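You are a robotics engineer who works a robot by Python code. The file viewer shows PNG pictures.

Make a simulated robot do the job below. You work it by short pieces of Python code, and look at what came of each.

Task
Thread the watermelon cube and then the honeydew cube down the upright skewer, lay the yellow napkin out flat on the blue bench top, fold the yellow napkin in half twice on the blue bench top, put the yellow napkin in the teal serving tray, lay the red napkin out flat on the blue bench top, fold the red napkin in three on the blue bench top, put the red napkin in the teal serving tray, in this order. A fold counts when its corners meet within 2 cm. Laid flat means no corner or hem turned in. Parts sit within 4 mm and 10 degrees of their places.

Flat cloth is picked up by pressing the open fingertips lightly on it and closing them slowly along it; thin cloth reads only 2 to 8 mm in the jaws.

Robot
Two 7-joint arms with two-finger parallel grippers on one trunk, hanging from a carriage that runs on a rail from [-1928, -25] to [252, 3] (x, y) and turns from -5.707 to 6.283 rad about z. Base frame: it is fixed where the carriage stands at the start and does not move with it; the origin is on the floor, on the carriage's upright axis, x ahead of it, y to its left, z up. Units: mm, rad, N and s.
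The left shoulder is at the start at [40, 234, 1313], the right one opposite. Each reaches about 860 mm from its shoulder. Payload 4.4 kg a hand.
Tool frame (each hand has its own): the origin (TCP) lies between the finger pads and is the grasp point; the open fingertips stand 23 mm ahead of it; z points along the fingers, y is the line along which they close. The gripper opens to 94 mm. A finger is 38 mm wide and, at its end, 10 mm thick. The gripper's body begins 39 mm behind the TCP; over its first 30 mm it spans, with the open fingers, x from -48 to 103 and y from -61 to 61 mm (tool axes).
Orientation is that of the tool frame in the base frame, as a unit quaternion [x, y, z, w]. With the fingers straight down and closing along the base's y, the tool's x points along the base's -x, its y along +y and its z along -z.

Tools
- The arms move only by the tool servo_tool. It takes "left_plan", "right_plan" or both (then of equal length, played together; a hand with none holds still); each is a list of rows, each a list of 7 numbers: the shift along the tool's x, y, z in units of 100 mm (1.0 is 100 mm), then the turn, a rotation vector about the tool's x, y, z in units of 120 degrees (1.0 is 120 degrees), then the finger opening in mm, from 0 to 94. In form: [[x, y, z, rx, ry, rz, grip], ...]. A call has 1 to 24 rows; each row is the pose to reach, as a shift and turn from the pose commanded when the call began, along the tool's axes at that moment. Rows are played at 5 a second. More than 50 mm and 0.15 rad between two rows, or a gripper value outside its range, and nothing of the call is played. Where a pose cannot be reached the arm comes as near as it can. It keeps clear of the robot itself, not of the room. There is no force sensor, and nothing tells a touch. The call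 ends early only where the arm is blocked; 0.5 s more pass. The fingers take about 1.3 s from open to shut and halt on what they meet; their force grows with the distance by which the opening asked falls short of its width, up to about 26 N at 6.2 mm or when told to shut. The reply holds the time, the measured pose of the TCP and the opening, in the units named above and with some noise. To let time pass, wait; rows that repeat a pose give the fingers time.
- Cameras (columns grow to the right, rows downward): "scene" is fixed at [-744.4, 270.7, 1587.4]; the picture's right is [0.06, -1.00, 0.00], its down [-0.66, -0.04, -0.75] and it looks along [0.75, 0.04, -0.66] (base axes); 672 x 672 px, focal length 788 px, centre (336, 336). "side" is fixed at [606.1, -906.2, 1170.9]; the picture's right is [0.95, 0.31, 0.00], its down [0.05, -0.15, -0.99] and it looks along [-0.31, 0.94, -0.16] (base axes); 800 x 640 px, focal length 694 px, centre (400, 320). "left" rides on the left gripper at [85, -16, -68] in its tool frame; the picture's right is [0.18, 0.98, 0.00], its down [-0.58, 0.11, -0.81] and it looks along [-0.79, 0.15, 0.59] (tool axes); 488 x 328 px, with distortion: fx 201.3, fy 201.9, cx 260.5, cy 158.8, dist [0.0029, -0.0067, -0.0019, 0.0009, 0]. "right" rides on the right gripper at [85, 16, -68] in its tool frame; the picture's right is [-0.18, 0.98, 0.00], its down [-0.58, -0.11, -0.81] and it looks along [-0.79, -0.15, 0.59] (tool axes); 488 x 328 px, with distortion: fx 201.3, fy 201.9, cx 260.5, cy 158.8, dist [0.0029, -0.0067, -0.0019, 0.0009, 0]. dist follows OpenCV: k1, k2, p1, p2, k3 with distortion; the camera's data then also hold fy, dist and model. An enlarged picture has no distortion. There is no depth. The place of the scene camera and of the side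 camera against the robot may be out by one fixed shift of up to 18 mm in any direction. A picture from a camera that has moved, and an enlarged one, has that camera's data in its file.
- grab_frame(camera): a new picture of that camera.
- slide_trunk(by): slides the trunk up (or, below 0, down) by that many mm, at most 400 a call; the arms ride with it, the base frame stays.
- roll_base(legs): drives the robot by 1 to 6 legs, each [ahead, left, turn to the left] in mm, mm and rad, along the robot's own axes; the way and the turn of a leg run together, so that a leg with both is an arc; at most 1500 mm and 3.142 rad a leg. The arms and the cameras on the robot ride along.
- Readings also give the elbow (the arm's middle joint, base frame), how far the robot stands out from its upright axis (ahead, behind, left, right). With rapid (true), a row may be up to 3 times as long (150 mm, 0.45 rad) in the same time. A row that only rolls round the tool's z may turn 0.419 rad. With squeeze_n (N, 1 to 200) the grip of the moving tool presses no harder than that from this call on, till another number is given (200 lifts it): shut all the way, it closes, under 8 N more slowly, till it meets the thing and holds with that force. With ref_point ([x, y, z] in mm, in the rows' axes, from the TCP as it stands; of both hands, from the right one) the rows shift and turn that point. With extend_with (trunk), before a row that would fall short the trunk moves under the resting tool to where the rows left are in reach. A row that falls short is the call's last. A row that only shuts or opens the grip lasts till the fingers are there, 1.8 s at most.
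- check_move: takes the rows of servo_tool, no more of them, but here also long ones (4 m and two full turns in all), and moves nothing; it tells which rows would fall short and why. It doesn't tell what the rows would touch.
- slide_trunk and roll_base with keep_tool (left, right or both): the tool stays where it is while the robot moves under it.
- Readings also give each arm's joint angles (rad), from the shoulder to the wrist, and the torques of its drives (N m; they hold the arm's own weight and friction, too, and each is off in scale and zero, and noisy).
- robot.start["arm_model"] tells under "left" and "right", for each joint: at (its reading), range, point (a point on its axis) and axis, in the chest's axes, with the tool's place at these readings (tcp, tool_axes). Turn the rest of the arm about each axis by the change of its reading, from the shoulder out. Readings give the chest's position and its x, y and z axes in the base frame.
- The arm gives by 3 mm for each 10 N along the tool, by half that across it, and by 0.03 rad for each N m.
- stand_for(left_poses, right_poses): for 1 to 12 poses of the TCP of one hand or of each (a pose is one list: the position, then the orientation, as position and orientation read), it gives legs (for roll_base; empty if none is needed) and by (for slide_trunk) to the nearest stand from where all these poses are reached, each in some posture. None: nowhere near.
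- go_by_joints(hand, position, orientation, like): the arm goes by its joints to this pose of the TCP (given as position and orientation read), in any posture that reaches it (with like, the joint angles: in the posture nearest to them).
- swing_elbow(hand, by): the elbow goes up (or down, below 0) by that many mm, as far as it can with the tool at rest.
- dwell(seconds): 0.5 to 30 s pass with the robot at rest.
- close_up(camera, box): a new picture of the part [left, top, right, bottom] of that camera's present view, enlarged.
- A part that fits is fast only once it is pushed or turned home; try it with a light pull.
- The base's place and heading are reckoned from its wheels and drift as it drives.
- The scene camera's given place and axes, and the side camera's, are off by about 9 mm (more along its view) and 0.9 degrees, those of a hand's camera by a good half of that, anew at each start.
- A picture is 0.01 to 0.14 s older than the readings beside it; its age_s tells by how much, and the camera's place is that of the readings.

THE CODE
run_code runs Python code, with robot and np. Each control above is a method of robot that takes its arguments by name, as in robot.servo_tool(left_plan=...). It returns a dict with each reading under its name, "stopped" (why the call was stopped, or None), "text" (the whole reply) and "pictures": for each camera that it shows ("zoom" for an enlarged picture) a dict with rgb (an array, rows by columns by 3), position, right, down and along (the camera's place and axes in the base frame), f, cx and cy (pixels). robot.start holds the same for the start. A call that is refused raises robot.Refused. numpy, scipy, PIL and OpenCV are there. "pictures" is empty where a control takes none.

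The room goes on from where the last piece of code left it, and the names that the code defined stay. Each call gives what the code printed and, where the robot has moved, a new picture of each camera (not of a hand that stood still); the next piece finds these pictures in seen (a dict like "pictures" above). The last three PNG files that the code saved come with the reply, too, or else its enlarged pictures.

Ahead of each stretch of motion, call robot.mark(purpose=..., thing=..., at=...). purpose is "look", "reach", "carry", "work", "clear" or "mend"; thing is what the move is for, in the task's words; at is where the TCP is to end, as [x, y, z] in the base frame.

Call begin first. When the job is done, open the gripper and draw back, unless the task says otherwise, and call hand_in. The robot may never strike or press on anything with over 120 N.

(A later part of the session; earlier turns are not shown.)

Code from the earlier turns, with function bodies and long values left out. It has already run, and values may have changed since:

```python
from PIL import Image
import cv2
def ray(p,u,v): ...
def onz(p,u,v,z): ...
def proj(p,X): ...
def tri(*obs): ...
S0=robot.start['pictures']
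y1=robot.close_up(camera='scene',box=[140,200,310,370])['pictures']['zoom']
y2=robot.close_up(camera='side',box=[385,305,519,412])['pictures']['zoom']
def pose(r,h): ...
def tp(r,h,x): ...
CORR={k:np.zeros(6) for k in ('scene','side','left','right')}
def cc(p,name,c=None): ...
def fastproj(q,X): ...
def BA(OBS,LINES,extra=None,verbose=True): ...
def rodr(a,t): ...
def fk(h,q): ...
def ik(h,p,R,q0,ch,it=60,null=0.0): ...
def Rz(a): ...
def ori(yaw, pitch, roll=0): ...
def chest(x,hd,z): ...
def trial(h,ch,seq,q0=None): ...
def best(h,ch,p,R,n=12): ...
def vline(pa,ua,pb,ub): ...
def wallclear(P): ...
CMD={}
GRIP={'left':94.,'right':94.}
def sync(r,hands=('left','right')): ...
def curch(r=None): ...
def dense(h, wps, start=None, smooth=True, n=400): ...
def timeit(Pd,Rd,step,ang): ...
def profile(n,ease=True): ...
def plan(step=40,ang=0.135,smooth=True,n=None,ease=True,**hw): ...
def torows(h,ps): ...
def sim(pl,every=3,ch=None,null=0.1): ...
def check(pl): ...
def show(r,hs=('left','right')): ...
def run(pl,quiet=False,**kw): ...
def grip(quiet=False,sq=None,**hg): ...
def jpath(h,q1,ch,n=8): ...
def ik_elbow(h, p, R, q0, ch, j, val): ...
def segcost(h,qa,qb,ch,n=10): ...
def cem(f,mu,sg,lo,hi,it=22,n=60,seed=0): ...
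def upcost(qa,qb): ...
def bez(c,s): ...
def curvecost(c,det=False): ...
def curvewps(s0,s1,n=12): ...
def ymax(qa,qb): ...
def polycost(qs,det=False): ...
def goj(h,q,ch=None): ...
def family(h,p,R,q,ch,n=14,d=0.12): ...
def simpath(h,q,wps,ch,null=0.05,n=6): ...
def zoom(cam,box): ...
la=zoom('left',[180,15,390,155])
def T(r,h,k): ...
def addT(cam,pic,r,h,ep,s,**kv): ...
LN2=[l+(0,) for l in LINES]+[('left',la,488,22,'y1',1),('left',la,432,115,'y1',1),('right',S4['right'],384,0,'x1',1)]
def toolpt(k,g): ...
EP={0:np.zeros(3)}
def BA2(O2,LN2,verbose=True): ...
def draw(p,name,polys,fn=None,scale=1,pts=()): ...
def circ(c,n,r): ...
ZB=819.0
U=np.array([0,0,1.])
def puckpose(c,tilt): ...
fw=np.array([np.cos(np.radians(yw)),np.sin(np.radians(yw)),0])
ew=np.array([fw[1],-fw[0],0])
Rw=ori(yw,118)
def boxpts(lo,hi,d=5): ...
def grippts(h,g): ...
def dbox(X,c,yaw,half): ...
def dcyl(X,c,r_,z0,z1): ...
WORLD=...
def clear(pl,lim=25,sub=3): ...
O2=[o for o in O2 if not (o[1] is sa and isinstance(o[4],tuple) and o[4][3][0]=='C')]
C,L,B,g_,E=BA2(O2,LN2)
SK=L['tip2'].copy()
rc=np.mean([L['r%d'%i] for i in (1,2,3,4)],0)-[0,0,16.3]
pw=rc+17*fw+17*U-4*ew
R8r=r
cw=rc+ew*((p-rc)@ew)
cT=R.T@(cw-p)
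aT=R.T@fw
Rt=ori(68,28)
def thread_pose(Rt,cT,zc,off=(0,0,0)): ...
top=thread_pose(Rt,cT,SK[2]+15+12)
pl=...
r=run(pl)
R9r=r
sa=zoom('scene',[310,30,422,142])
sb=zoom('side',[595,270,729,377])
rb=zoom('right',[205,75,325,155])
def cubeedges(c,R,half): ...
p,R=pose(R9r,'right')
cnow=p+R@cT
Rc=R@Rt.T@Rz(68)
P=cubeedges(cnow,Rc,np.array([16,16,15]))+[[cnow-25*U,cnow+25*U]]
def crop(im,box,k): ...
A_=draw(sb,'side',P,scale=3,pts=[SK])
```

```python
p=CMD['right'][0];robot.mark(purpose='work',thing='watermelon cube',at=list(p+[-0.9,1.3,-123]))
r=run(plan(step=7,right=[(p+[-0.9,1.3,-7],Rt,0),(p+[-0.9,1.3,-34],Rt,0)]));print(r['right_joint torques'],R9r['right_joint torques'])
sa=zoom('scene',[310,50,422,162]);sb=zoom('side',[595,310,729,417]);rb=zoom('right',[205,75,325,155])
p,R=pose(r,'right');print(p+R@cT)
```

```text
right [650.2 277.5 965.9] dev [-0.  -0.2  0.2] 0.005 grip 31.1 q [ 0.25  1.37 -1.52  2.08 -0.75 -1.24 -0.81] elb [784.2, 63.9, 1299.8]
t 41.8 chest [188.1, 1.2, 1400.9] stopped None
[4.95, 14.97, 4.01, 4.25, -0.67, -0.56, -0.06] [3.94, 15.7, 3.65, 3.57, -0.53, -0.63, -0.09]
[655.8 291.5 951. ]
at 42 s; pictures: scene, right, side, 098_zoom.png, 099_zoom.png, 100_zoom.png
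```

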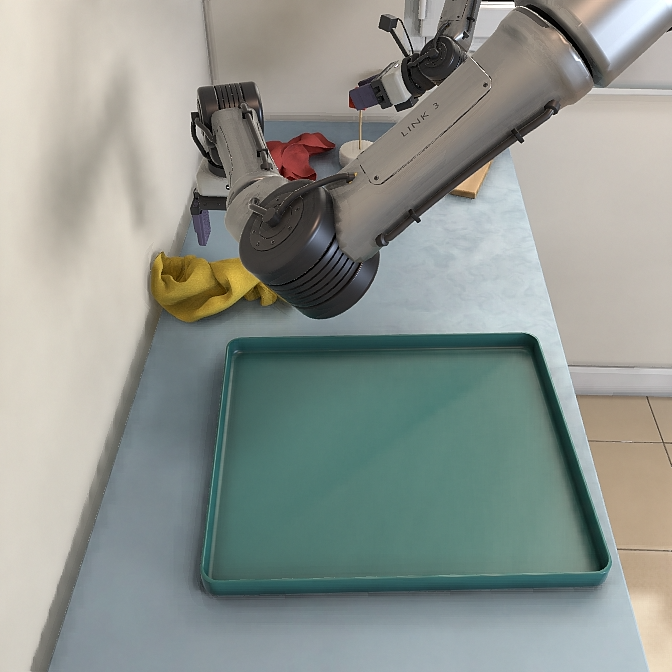

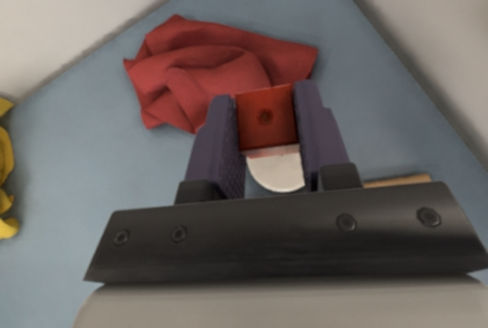

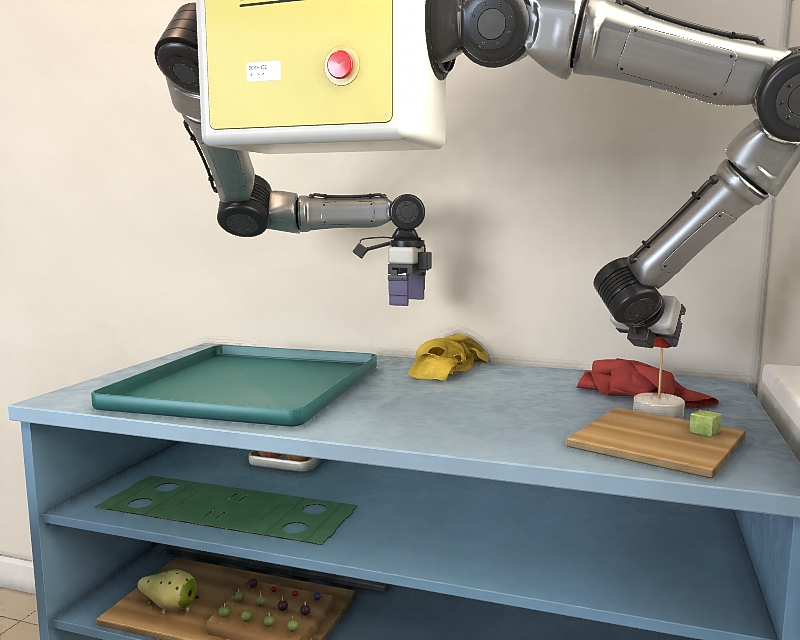

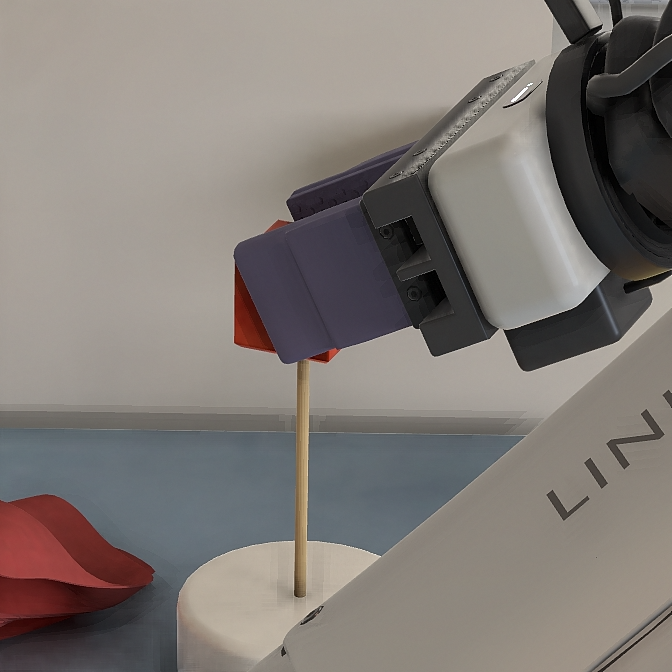

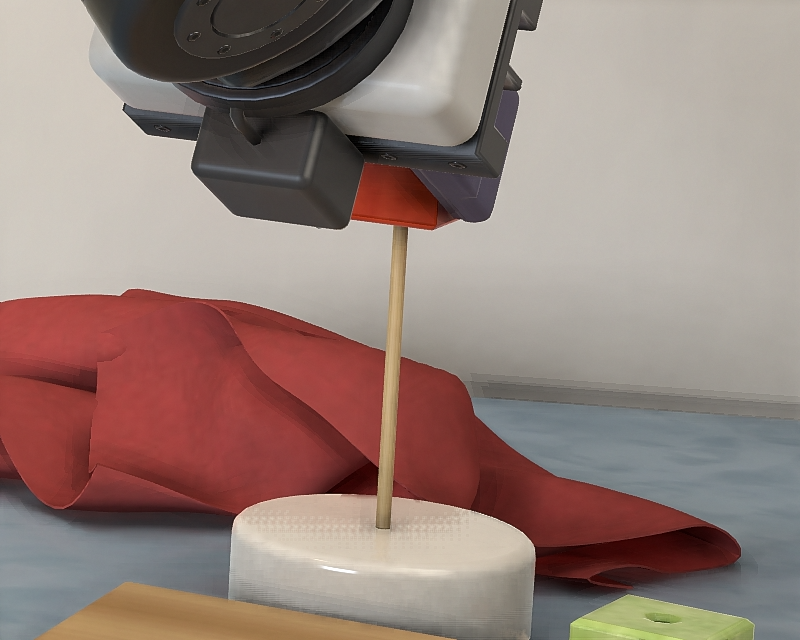

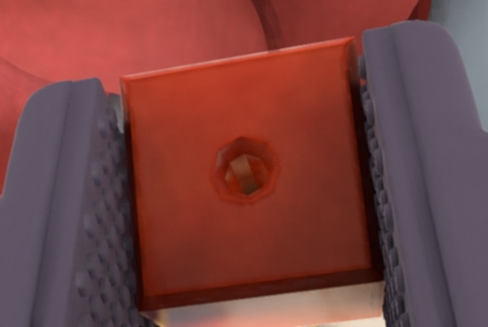

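```python
p=CMD['right'][0]
r=run(plan(step=14,right=[(p+[0.8,-1.2,-15],Rt,0),(p+[0.8,-1.2,-89],Rt,0)]));print(r['right_joint torques'])
sa=zoom('scene',[310,70,422,182]);sb=zoom('side',[595,330,729,437]);rb=zoom('right',[170,20,380,160])
p,R=pose(r,'right');print(p+R@cT)
```

```text
right [650.7 277.6 877.9] dev [-0.3  1.1  1.2] 0.002 grip 31.1 q [ 0.2   1.17 -1.53  1.78 -0.83 -1.2  -0.71] elb [755.3, 69.7, 1230.6]
t 43.7 chest [188.0, 1.3, 1400.9] stopped None
[4.2, 15.29, 3.19, 3.47, -0.42, -0.65, -0.1]
[656.4 291.6 863. ]
at 44 s; pictures: scene, right, side, 103_zoom.png, 104_zoom.png, 105_zoom.png
```

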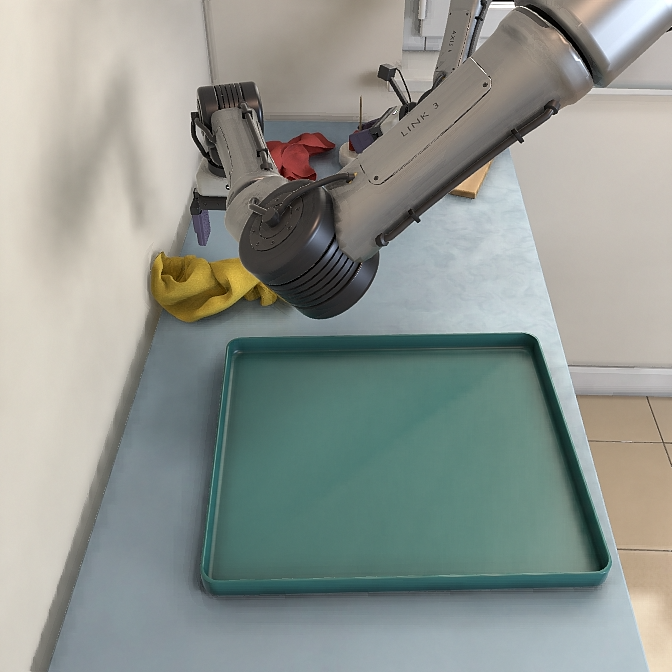

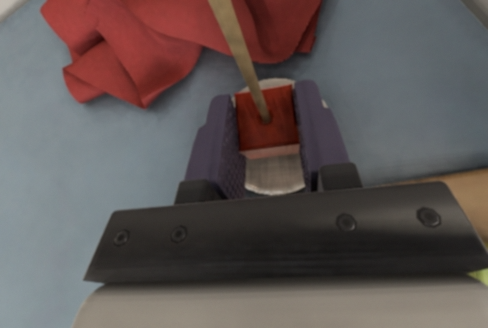

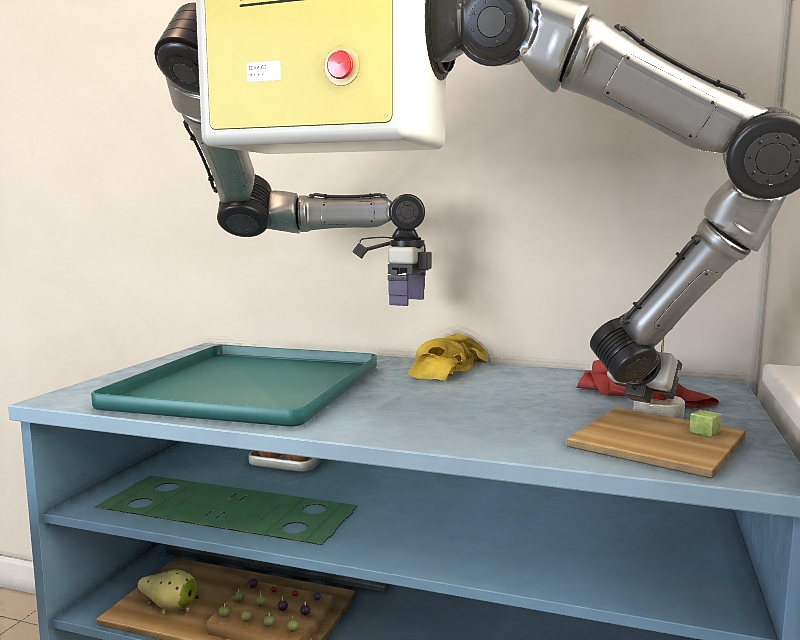

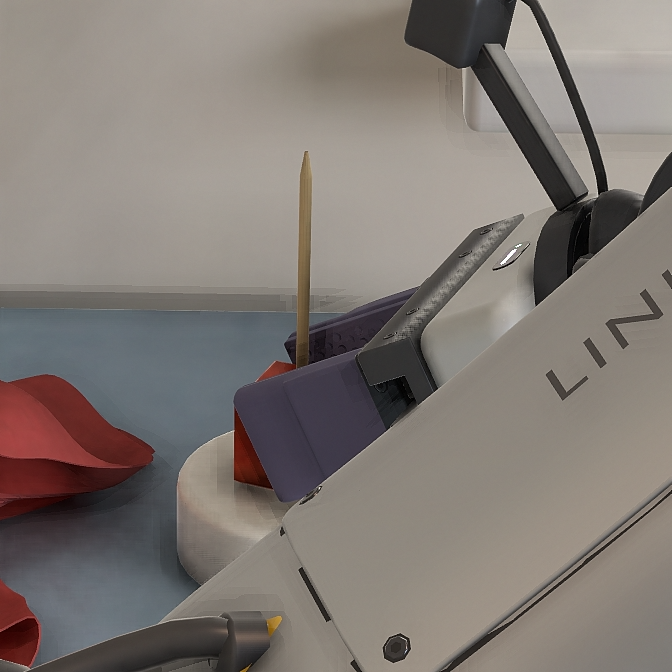

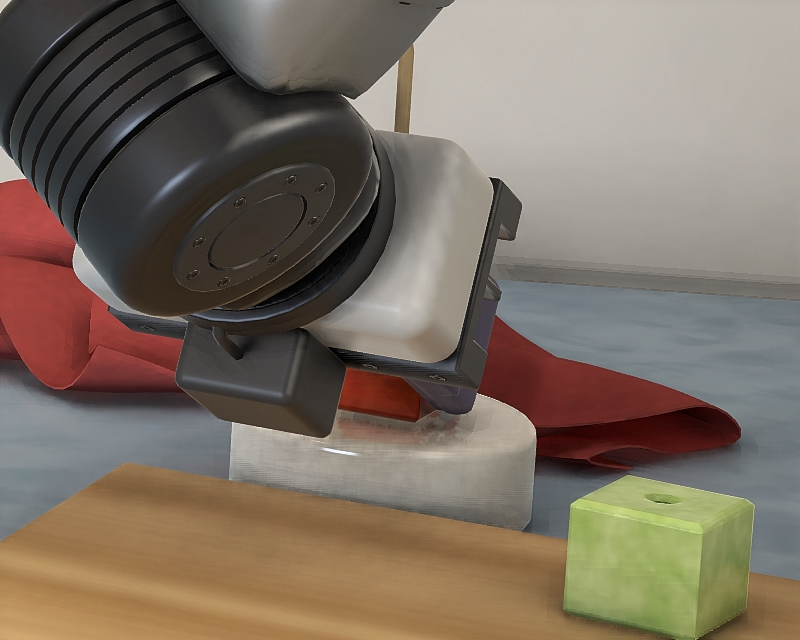

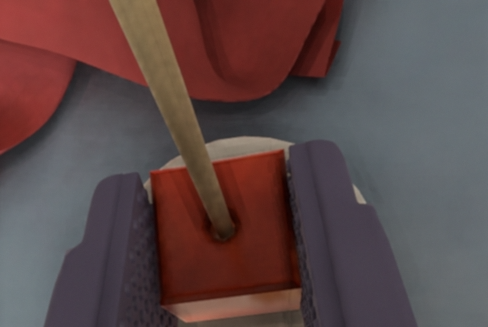

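```python
p=CMD['right'][0]
r=run({'right':[(p-[0,0,2],Rt,0),(p-[0,0,2],Rt,56)]})
WORLD['red']=lambda X:dbox(X,np.r_[SK[:2],862.5],-22,np.array([16,16,15]))
gc=np.r_[(np.mean([L['g%d'%i] for i in (1,2,3,4)],0)[:2]+L['gh'][:2])/2,847.6]
yg=62.7;fg=np.array([np.cos(np.radians(yg)),np.sin(np.radians(yg)),0]);Rg=ori(yg,40);pg=gc+18.5*U-12*fg
pl=plan(step=35,right=[(p-42*fw+18*U,ori(67,31),58),((668,150,912),ori(64,38),58),(pg-22*fg+26*U,Rg,58),(pg,Rg,58)])
clear(pl);check(pl);print(gc,pg,r['right_grip_width'])
```

```text
right [652.4 277.7 876. ] dev [1.4 1.2 1.3] 0.004 grip 56.2 q [ 0.2   1.17 -1.53  1.77 -0.84 -1.2  -0.7 ] elb [754.3, 71.8, 1229.3]
t 45.1 chest [188.0, 1.3, 1400.8] stopped None
right clearances {'skewer': (23.5, 1), 'puck': (2.9, 1), 'board': (4.1, 8), 'red': (9.5, 1), 'green': (10.2, 7), 'bench': (17.8, 8)}
every row is in reach
[717.8 164.7 847.6] [712.3 154.  866.1] 56.2
at 45 s; pictures: scene, right, side
```

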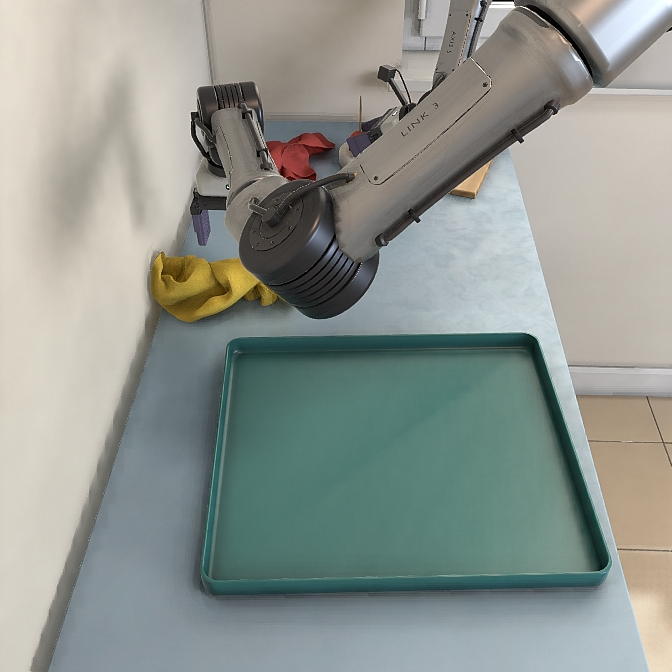

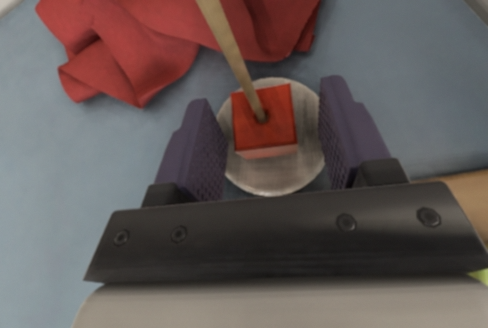

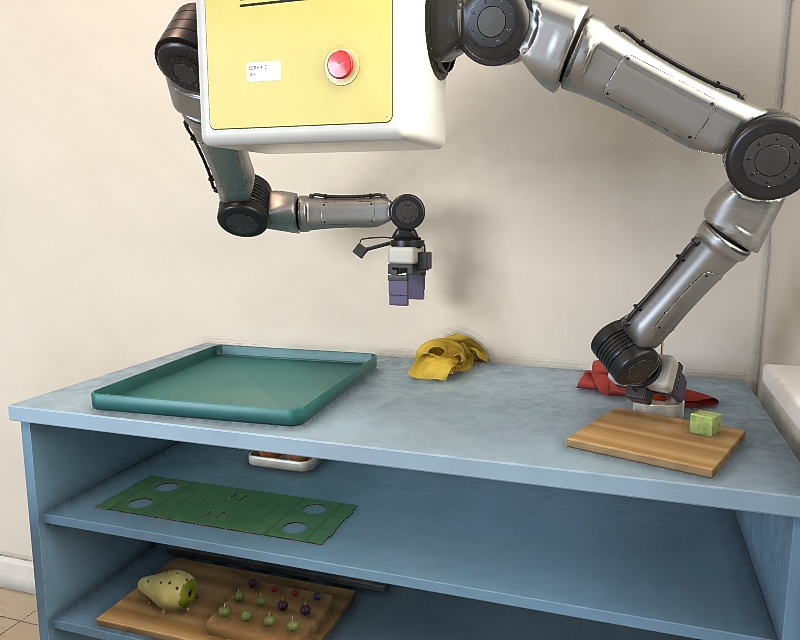

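```python
robot.mark(purpose='reach',thing='honeydew cube',at=list(pg))
pl=plan(step=24,right=[(p-42*fw+18*U,ori(67,31),58),((672,158,915),ori(64,38),58),(pg-16*fg+34*U,Rg,58),(pg,Rg,58)]);clear(pl)
r=run(pl)
r=grip(right=0,sq=12);R10r=r
rb=zoom('right',[205,75,325,155]);sb=zoom('side',[620,330,754,437])
```

```text
right clearances {'skewer': (23.8, 1), 'puck': (1.9, 1), 'board': (4.1, 11), 'red': (9.9, 1), 'green': (10.5, 9), 'bench': (17.8, 11)}
right [712.5 155.8 864.7] dev [ 0.2  1.8 -1.4] 0.003 grip 58.0 q [ 0.07  1.31 -1.63  1.78 -0.83 -1.14 -0.47] elb [779.0, 43.1, 1274.6]
t 47.6 chest [188.0, 1.2, 1400.6] stopped None
right [712.7 155.3 864.8] dev [ 0.4  1.3 -1.3] 0.002 grip 31.2 q [ 0.07  1.31 -1.63  1.78 -0.83 -1.14 -0.47] elb [779.0, 43.1, 1274.6]
t 49.6 chest [188.1, 1.3, 1400.6] stopped None
at 50 s; pictures: scene, right, side, 112_zoom.png, 113_zoom.png
```

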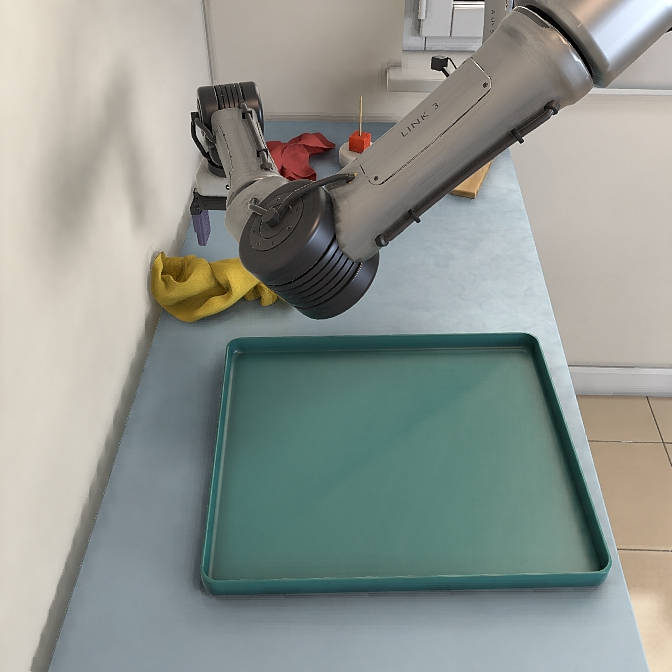

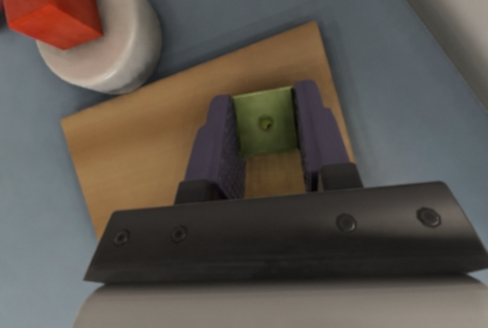

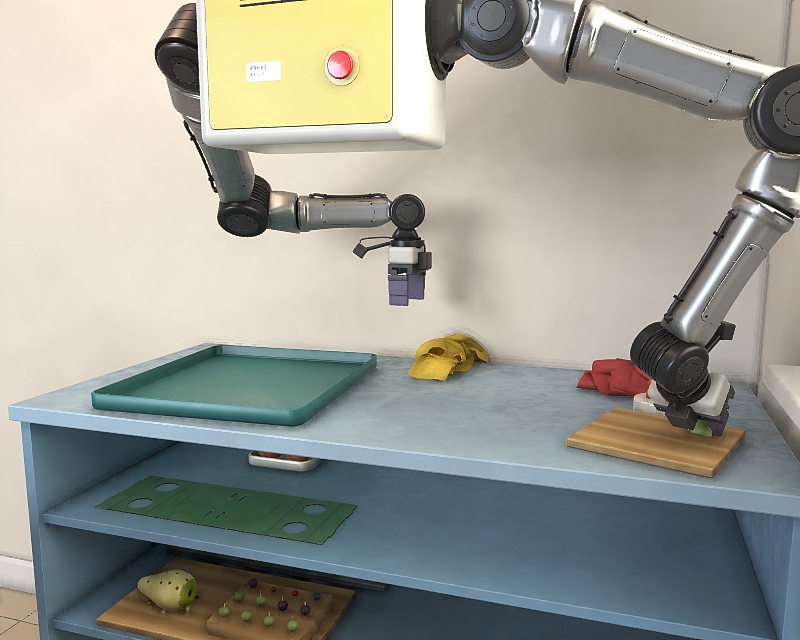

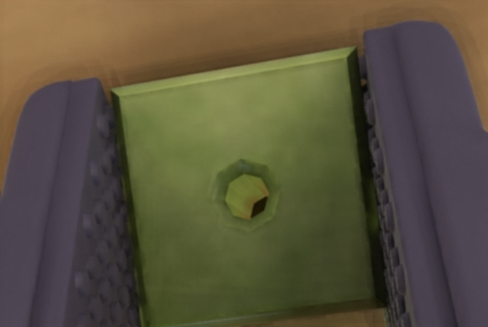

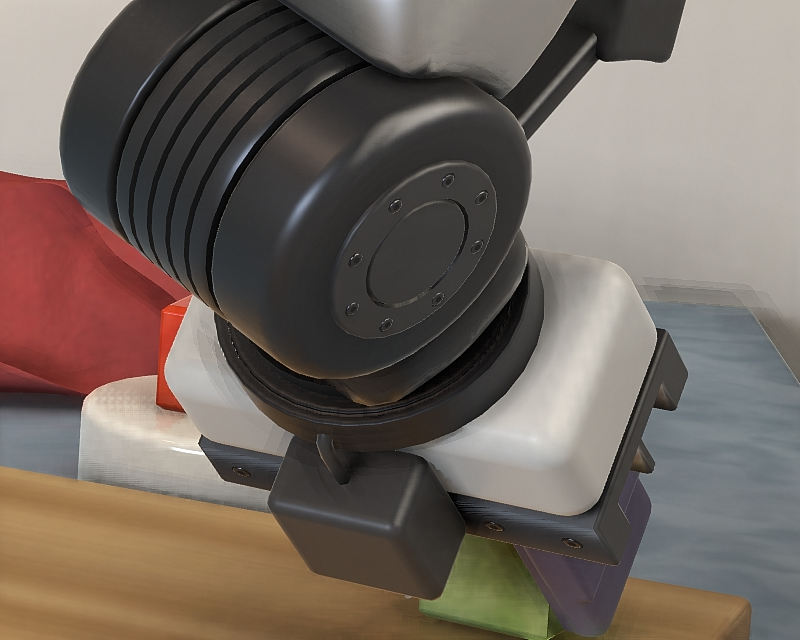

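```python
p,R=pose(R10r,'right')
hg=onz(cc(rb,'right'),245,195,862.6);print('hole by hand camera',hg,'expected',gc)
cg=np.r_[hg[:2],847.6];cT=R.T@(cg-p);cT[1]=0;print(cT)
Rt=ori(68,40);top=thread_pose(Rt,cT,SK[2]+15+10)
p=CMD['right'][0]
pl=plan(step=36,right=[(p+[-3,8,45],Rg,0),((675,235,995),ori(66,40),0),(top,Rt,0)])
WORLD.pop('green');GRIP['right']=31;clear({'right':[(a_,b_,31) for a_,b_,_ in pl['right']]});GRIP['right']=0
robot.mark(purpose='carry',thing='honeydew cube',at=list(top))
r=run(pl);R11r=r
sa=zoom('scene',[310,30,422,142]);sb=zoom('side',[595,270,729,377]);rb=zoom('right',[205,75,325,155])
p,R=pose(r,'right');cnow=p+R@cT;Rc=R@Rt.T@Rz(68);print(cnow)
P=cubeedges(cnow,Rc,np.array([16,16,15]))+[[cnow-25*U,cnow+25*U]]
A_=draw(sa,'scene',P,scale=3,pts=[SK]);Image.fromarray(A_[600:1350,600:1250]).save('a.png')
A_=draw(sb,'side',P,scale=3,pts=[SK]);Image.fromarray(A_[680:1300,900:1600]).save('b.png')
draw(rb,'right',P,'c.png',2,pts=[SK]);
```

```text
hole by hand camera [717.9 166.1 862.6] expected [717.8 164.7 847.6]
[-5.5  0.  20.2]
right clearances {'bench': (23.6, 1), 'board': (9.9, 1), 'skewer': (18.0, 8)}
right [ 650.7  279.8 1000.3] dev [-1.7  0.5  0.2] 0.004 grip 31.1 q [ 0.26  1.5  -1.42  2.22 -0.48 -1.08 -0.97] elb [796.2, 55.0, 1345.4]
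t 51.7 chest [188.0, 1.2, 1400.6] stopped None
[655.2 290.9 983.1]
at 52 s; pictures: scene, right, side, a.png, b.png, c.png
```

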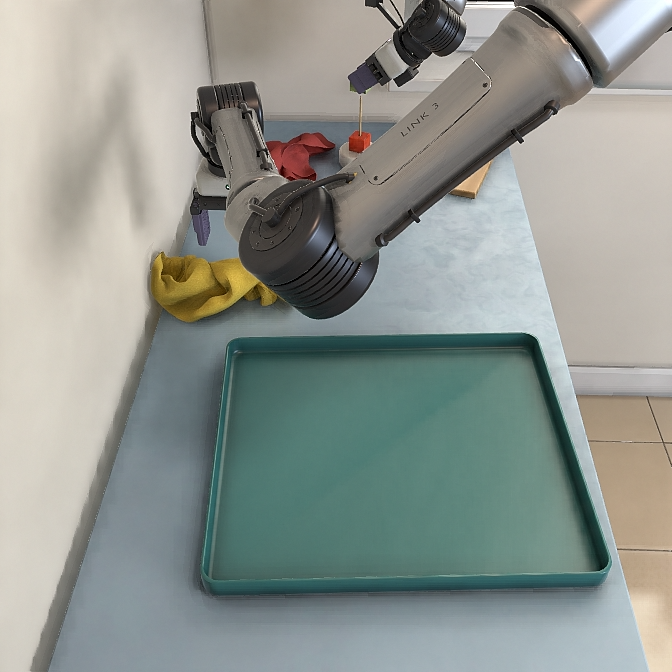

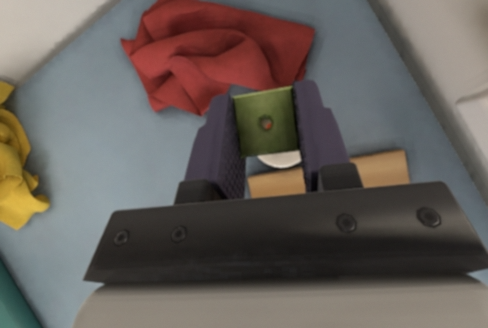

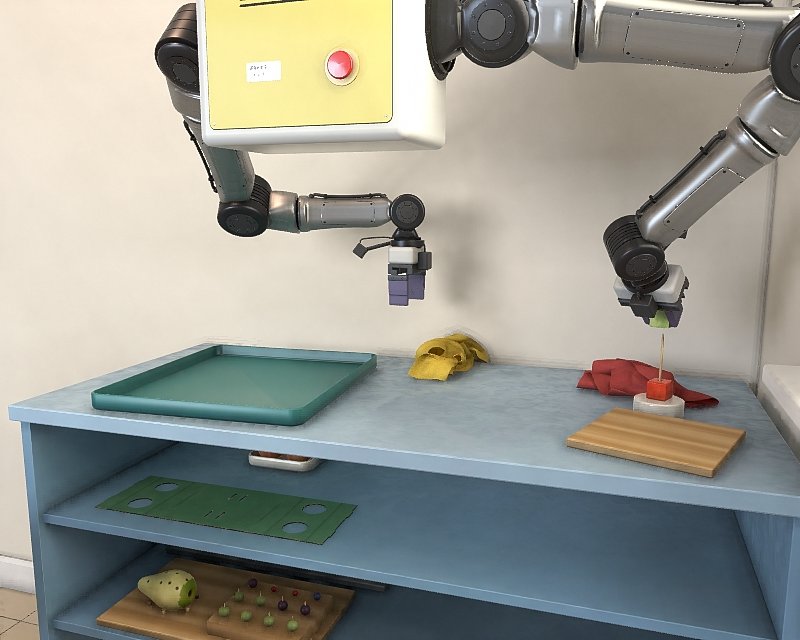

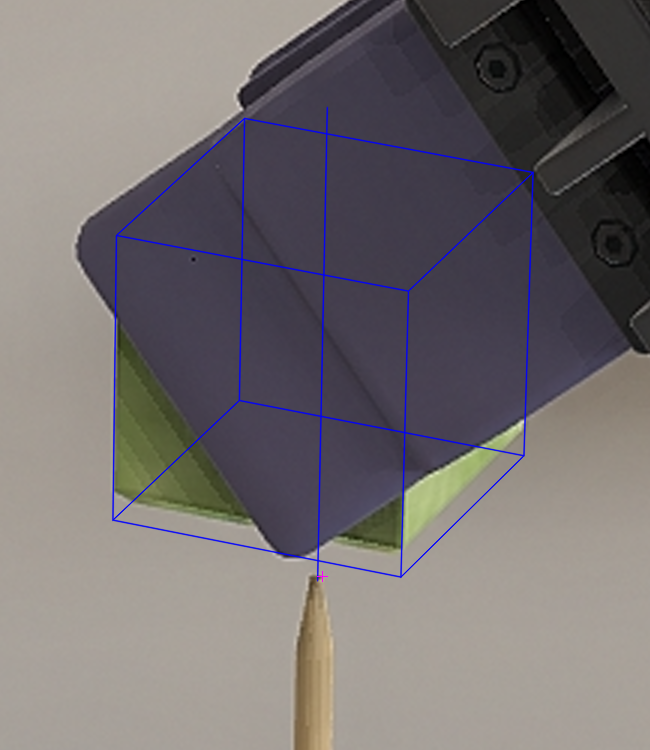

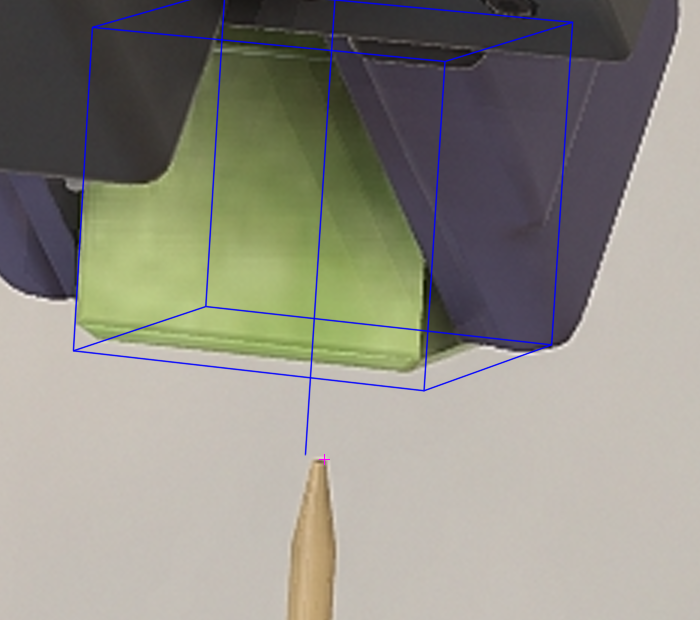

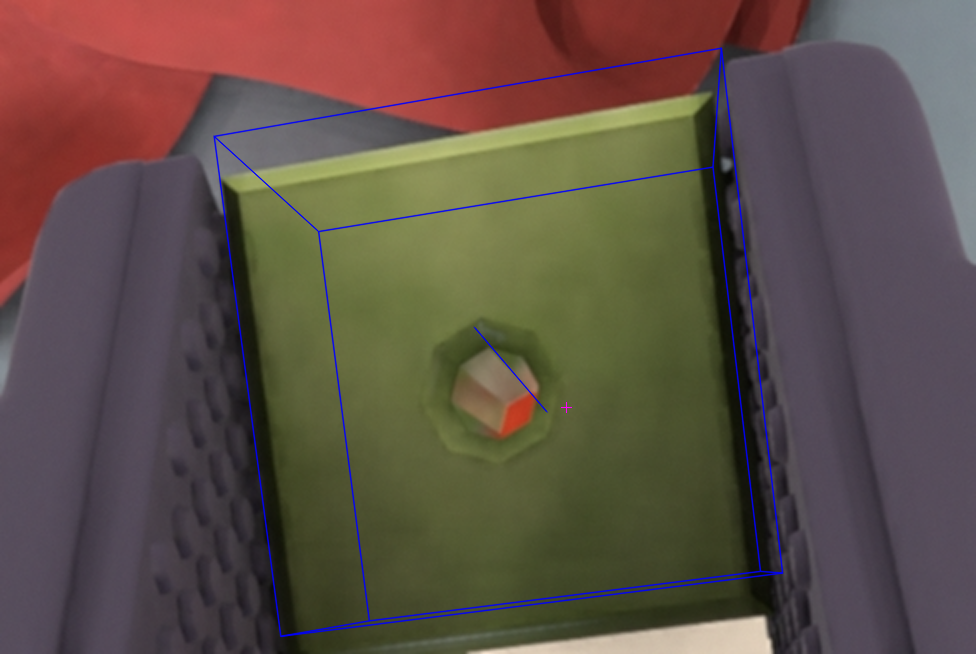

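```python
p=CMD['right'][0];robot.mark(purpose='work',thing='honeydew cube',at=list(p+[0.4,0.2,-93]))
r=run(plan(step=8,right=[(p+[0.4,0.2,-7],Rt,0),(p+[0.4,0.2,-34],Rt,0)]));print(r['right_joint torques'],R11r['right_joint torques'])
sa=zoom('scene',[310,60,422,172]);sb=zoom('side',[595,320,729,427]);rb=zoom('right',[205,75,325,155])
p,R=pose(r,'right');print(p+R@cT)
```

```text
right [652.3 280.2 964.9] dev [-0.5  0.7 -1.2] 0.004 grip 30.9 q [ 0.23  1.42 -1.43  2.12 -0.52 -1.07 -0.93] elb [786.4, 57.5, 1321.2]
t 53.5 chest [188.0, 1.3, 1400.6] stopped None
[4.67, 15.89, 4.32, 3.83, -0.47, -0.56, -0.1] [4.38, 16.26, 3.84, 3.82, -0.64, -0.45, -0.01]
[656.8 291.3 947.8]
at 54 s; pictures: scene, right, side, 121_zoom.png, 122_zoom.png, 123_zoom.png
```

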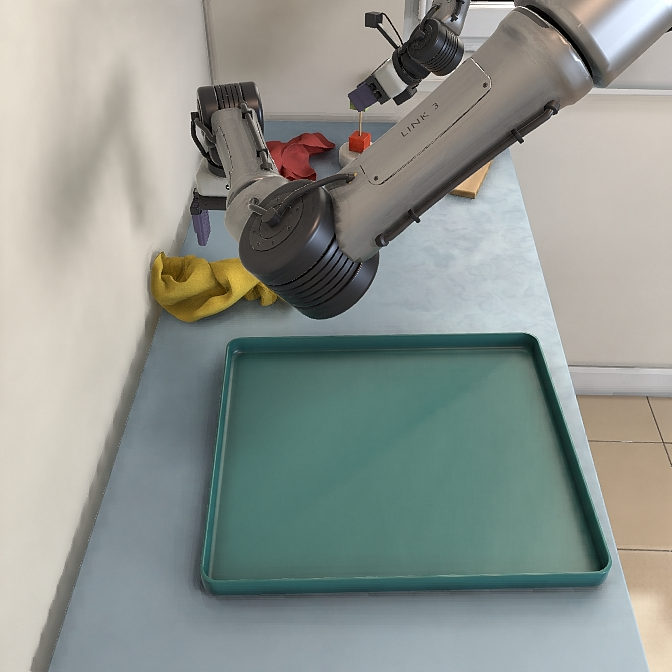

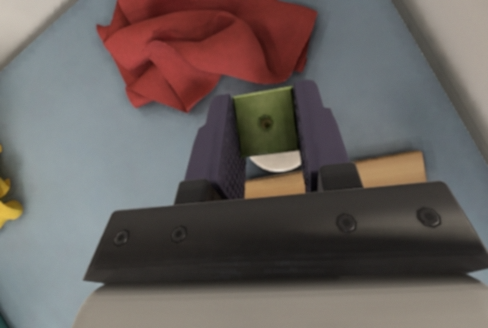

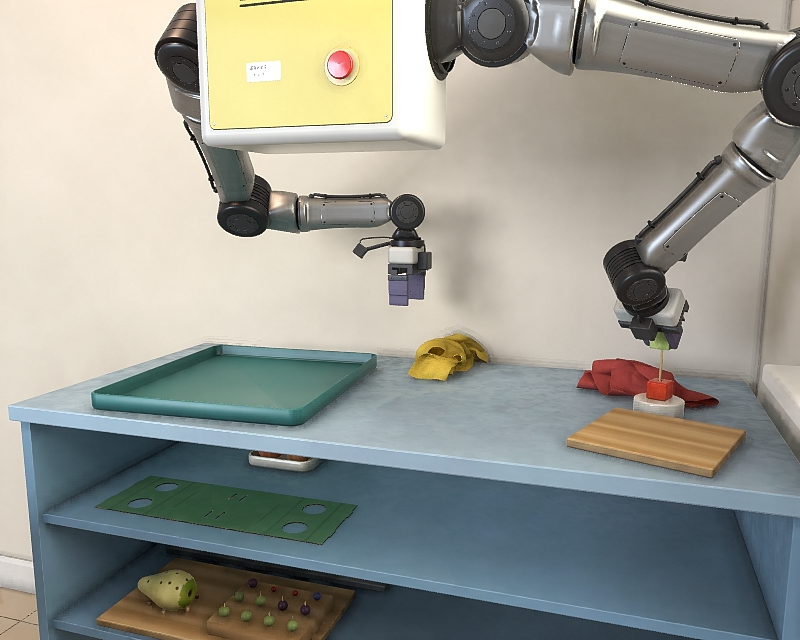

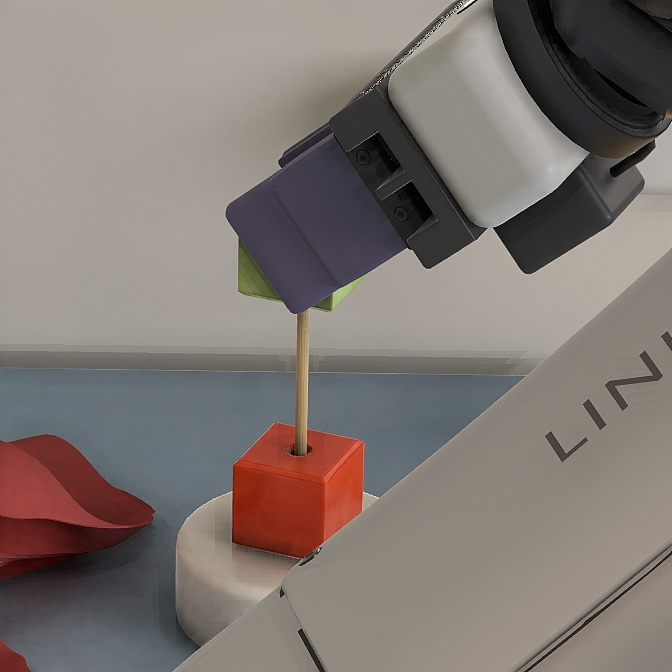

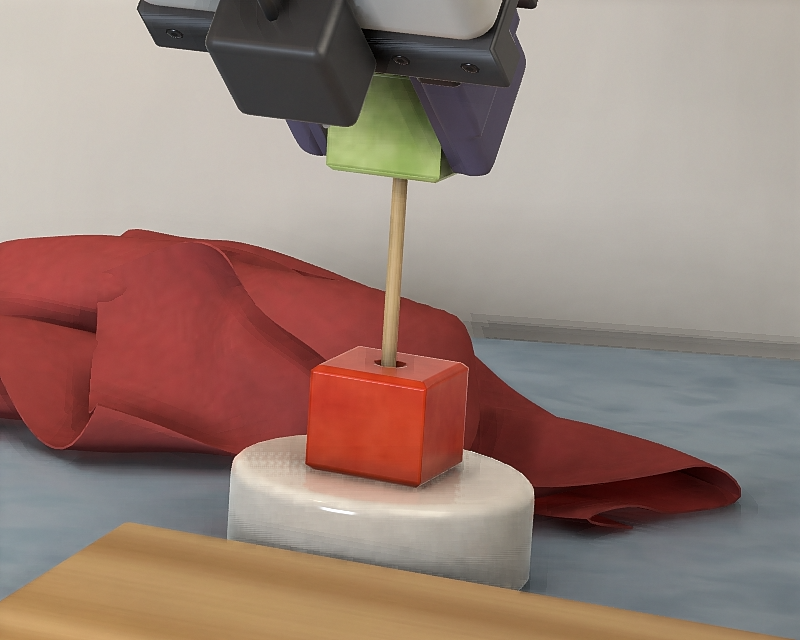

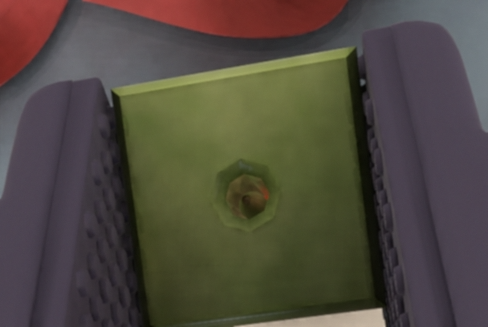

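```python
qa_,qb_=cc(sa,'scene'),cc(sb,'side')
zt=tri((qa_,301,449),(qb_,392,362))[0];print('red top',zt)
def zat(q,u,v,xy):
    o,d=ray(q,u,v);t=(np.array(xy)-o[:2])@d[:2]/(d[:2]@d[:2]);return (o+t*d)[2]
e_=(SK-15*fw)[:2];gap=zat(qb_,382,177,e_)-zat(qb_,371,373,e_);print('gap',gap)
p=CMD['right'][0]
r=run(plan(step=14,right=[(p+[0,-0.3,-gap-0.3],Rt,0)]));print(r['right_joint torques'])
sb=zoom('side',[595,320,729,427])
```

```text
red top [657.5 290.8 878. ]
gap 55.197484644707515
right [653.  280.3 910.2] dev [ 0.2  1.1 -0.4] 0.004 grip 30.9 q [ 0.2   1.3  -1.44  1.95 -0.59 -1.04 -0.88] elb [778.0, 66.2, 1276.6]
t 55.0 chest [188.0, 1.3, 1400.6] stopped None
[4.73, 16.27, 3.78, 3.68, -0.4, -0.63, -0.11]
at 55 s; pictures: scene, right, side, 126_zoom.png
```

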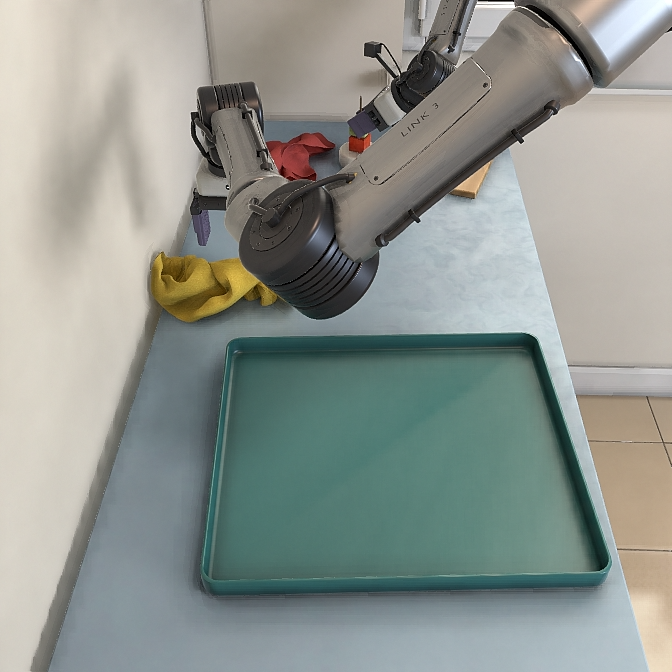

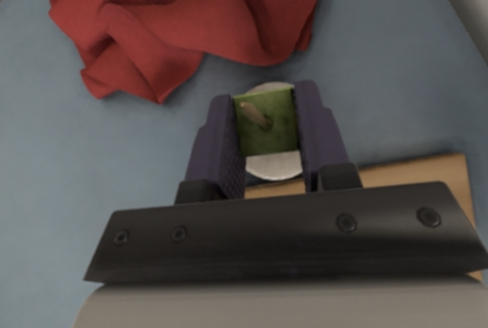

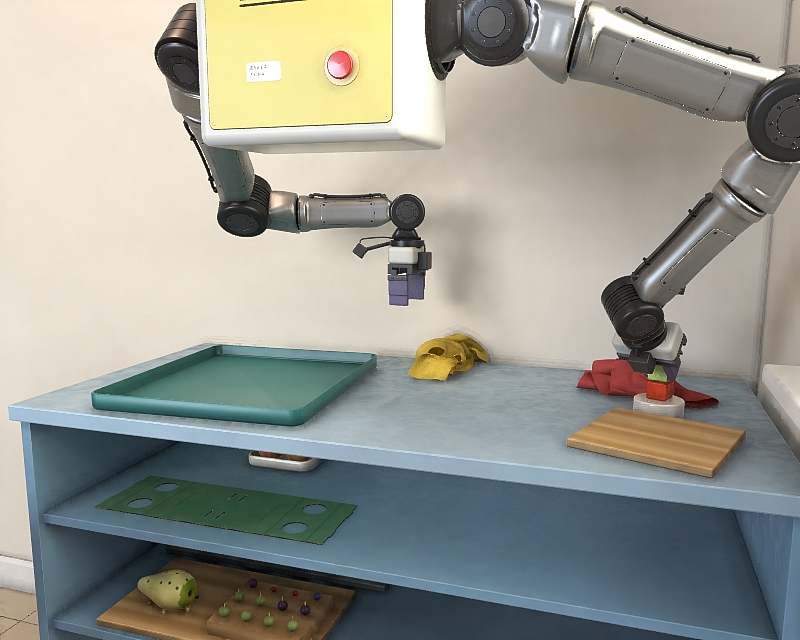

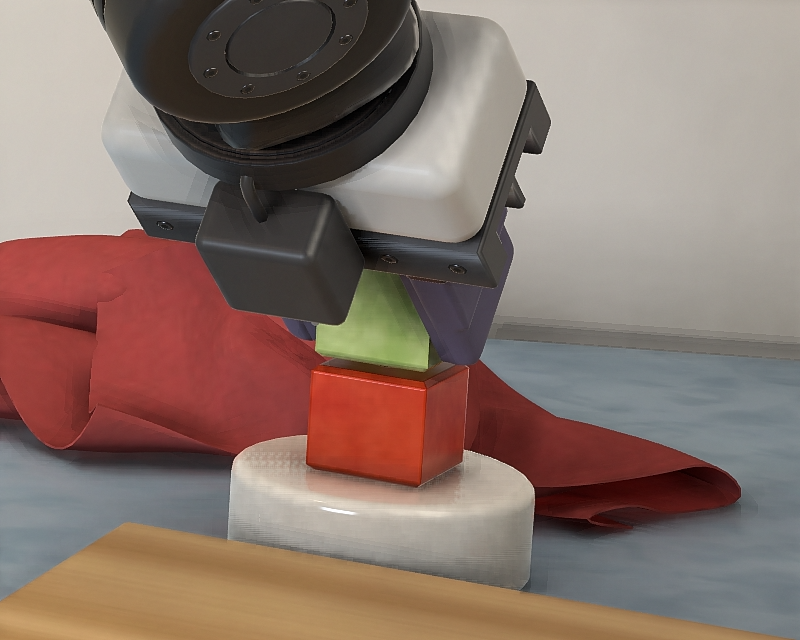

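```python
p=CMD['right'][0]
r=run({'right':[(p-[0,0,1.8],Rt,0),(p-[0,0,1.8],Rt,58)]})
Y1,Y2,LA=cc(y1,'scene'),cc(y2,'side'),cc(la,'left')
def curve3d(qa,A_,qb,B_,n=60):
    def rs(P):
        P=np.array(P,float);s=np.r_[0,np.cumsum(np.linalg.norm(np.diff(P,axis=0),axis=1))];t=np.linspace(0,s[-1],n)
        return np.stack([np.interp(t,s,P[:,i]) for i in range(2)],1)
    Bs=rs(B_);out=[]
    for a_ in A_:
        c=[tri((qa,*a_),(qb,*b_)) for b_ in Bs];i=np.argmin([x[1][0] for x in c]);out.append(c[i][0]);print(a_,Bs[i],c[i][0],c[i][1][0].round(1))
    return np.array(out)
h1=curve3d(Y1,[(613,420),(560,380),(530,342),(510,295)],Y2,[(137,410),(160,365),(185,325),(215,300),(250,290)])
h2=curve3d(Y2,[(137,410),(175,435),(240,445),(300,443),(368,453)],LA,[(38,62),(62,95),(70,125),(58,165),(62,190),(80,218),(110,228)])
print('lobe',onz(Y1,505,417,821),onz(Y1,540,385,825),onz(Y1,478,400,825),onz(LA,135,95,830),onz(LA,110,112,830))
```

```text
right [652.6 279.8 909.3] dev [-0.2  0.6  0.5] 0.002 grip 57.9 q [ 0.2   1.3  -1.44  1.95 -0.59 -1.04 -0.88] elb [777.1, 64.6, 1274.4]
t 55.9 chest [188.0, 1.3, 1400.6] stopped None
(613, 420) [137. 410.] [186.4 376.5 831.9] 0.2
(560, 380) [165.9 355.6] [190.4 396.4 847. ] 0.2
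(530, 342) [197.9 314.3] [197.9 408.2 859.4] 0.0
(510, 295) [250. 290.] [214.4 416.9 868. ] 0.9
(137, 410) [38. 62.] [186.7 376.9 832.1] 0.2
(175, 435) [50.2 78.8] [198.5 380.4 823.4] 0.3
(240, 445) [ 68.4 119. ] [219.6 388.  820.2] 0.2
(300, 443) [ 60.9 155.5] [241.2 383.8 823.4] 0.4
(368, 453) [ 61.9 189.3] [265.1 383.1 822.3] 0.1
lobe [199.5 420.1 821. ] [215.1 407.9 825. ] [204.6 431.1 825. ] [195.7 422.8 830. ] [206.6 410.9 830. ]
at 56 s; pictures: scene, right, side
```

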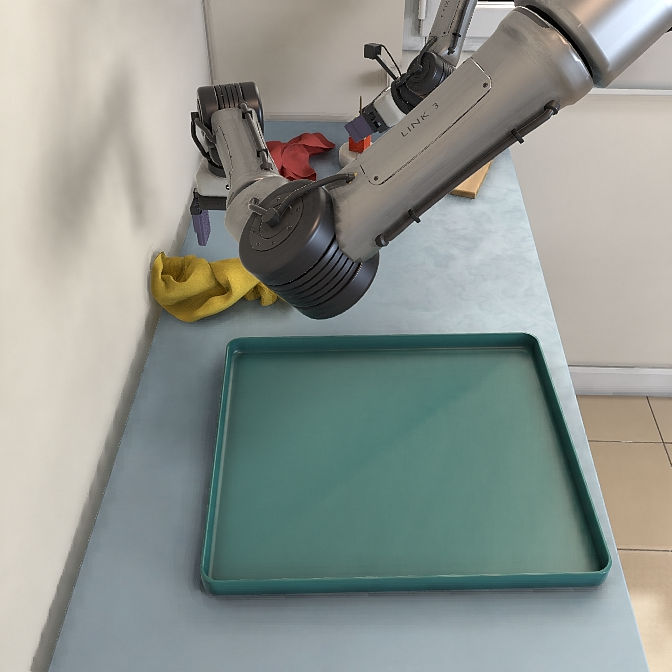

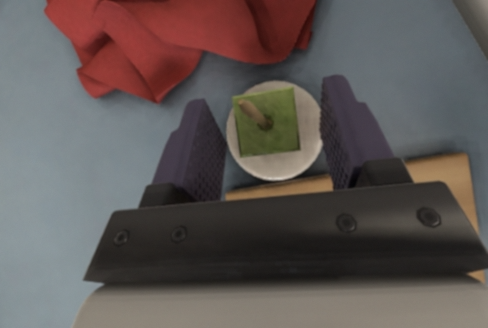

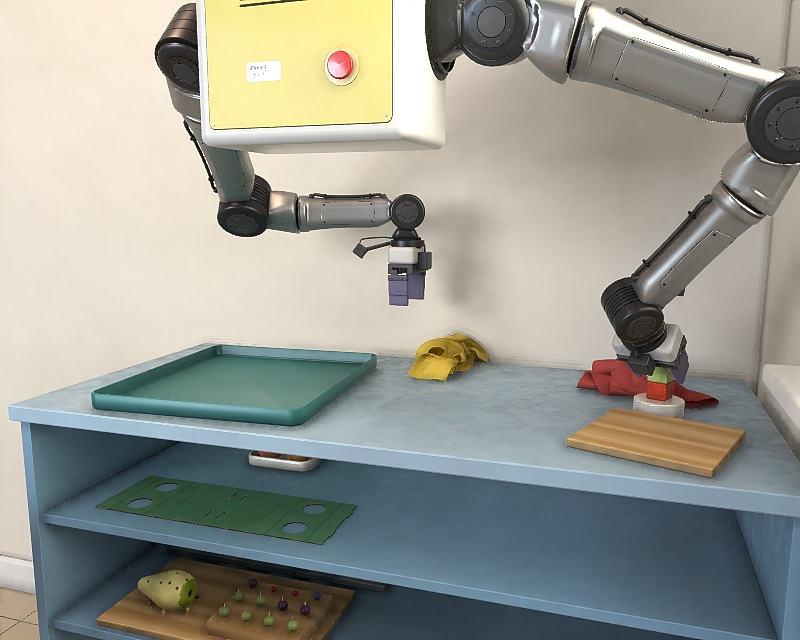

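```python
WORLD['green']=lambda X:dbox(X,np.r_[SK[:2],893],-22,np.array([16,16,15]))
sc=cc(S0['scene'],'scene')
TR=np.array([onz(sc,*uv,850) for uv in [(228,337),(535,333),(613,578),(199,586)]]);print(TR)
tc=TR.mean(0);tyaw=np.degrees(np.arctan2(*(TR[0]-TR[3]+TR[1]-TR[2])[[1,0]]));th=np.array([np.linalg.norm(TR[0]-TR[3]+TR[1]-TR[2])/4,np.linalg.norm(TR[0]-TR[1]+TR[3]-TR[2])/4,16]);tc[2]=835;print(tc,tyaw,th)
WORLD['tray']=lambda X:np.maximum(dbox(X,tc,tyaw,th),-dbox(X,tc+[0,0,54],tyaw,th+[-8,-8,50]))
def dirv(a): return np.array([np.cos(np.radians(a)),np.sin(np.radians(a)),0])
A0=np.array([186.5,376.7,832]);gA=np.r_[(A0+7*dirv(45))[:2],ZB+31.5];RA=ori(225,115)
p=CMD['right'][0]
pl=plan(step=32,left=[(gA+[-8,-8,70],RA,56),(gA,RA,52)],right=[(p-48*fw+22*U,Rt,60),((560,205,965),ori(50,65),70),((510,215,1000),ori(15,100),70)])
clear(pl);sim(pl,every=4);check(pl)
```

```text
[[  90.6  462.4  850. ]
 [ 119.8   28.2  850. ]
 [-270.6    1.9  850. ]
 [-300.7  432.8  850. ]]
[-90.2 231.3 835. ] 4.085585753293206 [195.9 216.8  16. ]
left clearances {'bench': (2.6, 14), 'tray': (24.8, 14)}
right clearances {'red': (12.9, 1), 'green': (11.6, 1)}
left 14 rows
  3 [168.6 399.4 979.5] e0.0 m0.55 [ 0.75  0.42 -1.36  1.86  0.77 -1.46  0.06] [-167.7  291.3 1145.5]
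  7 [178.1 376.4 944.9] e0.0 m0.62 [ 0.58  0.44 -1.33  1.89  0.51 -1.29  0.39] [-176.6  244.9 1111.3]
  11 [188.8 377.8 876.8] e0.0 m0.79 [ 0.46  0.39 -1.32  1.71  0.33 -1.08  0.52] [-158.7  211.2 1083.6]
  13 [191.4 381.6 850.5] e0.0 m0.76 [ 0.45  0.36 -1.32  1.61  0.32 -1.01  0.51] [-148.1  208.2 1078.5]
right 14 rows
  3 [602.1 215.6 947.9] e0.0 m0.27 [ 0.13  1.36 -1.43  2.24 -0.37 -1.21 -0.94] [ 782.8   53.8 1294.4]
  7 [543.6 205.1 974.7] e0.0 m0.11 [ 0.22  1.33 -1.31  2.4   0.23 -1.29 -0.94] [ 779.8   68.5 1287.4]
  11 [513.1 210.6 995.5] e0.0 m0.11 [ 0.28  1.37 -1.2   2.4   0.73 -1.11 -0.8 ] [ 783.9   74.8 1303.6]
  13 [ 510.  215. 1000.] e0.0 m0.14 [ 0.29  1.39 -1.18  2.37  0.89 -1.03 -0.79] [ 786.    74.4 1311.6]
every row is in reach
at 56 s; pictures: scene, side
```

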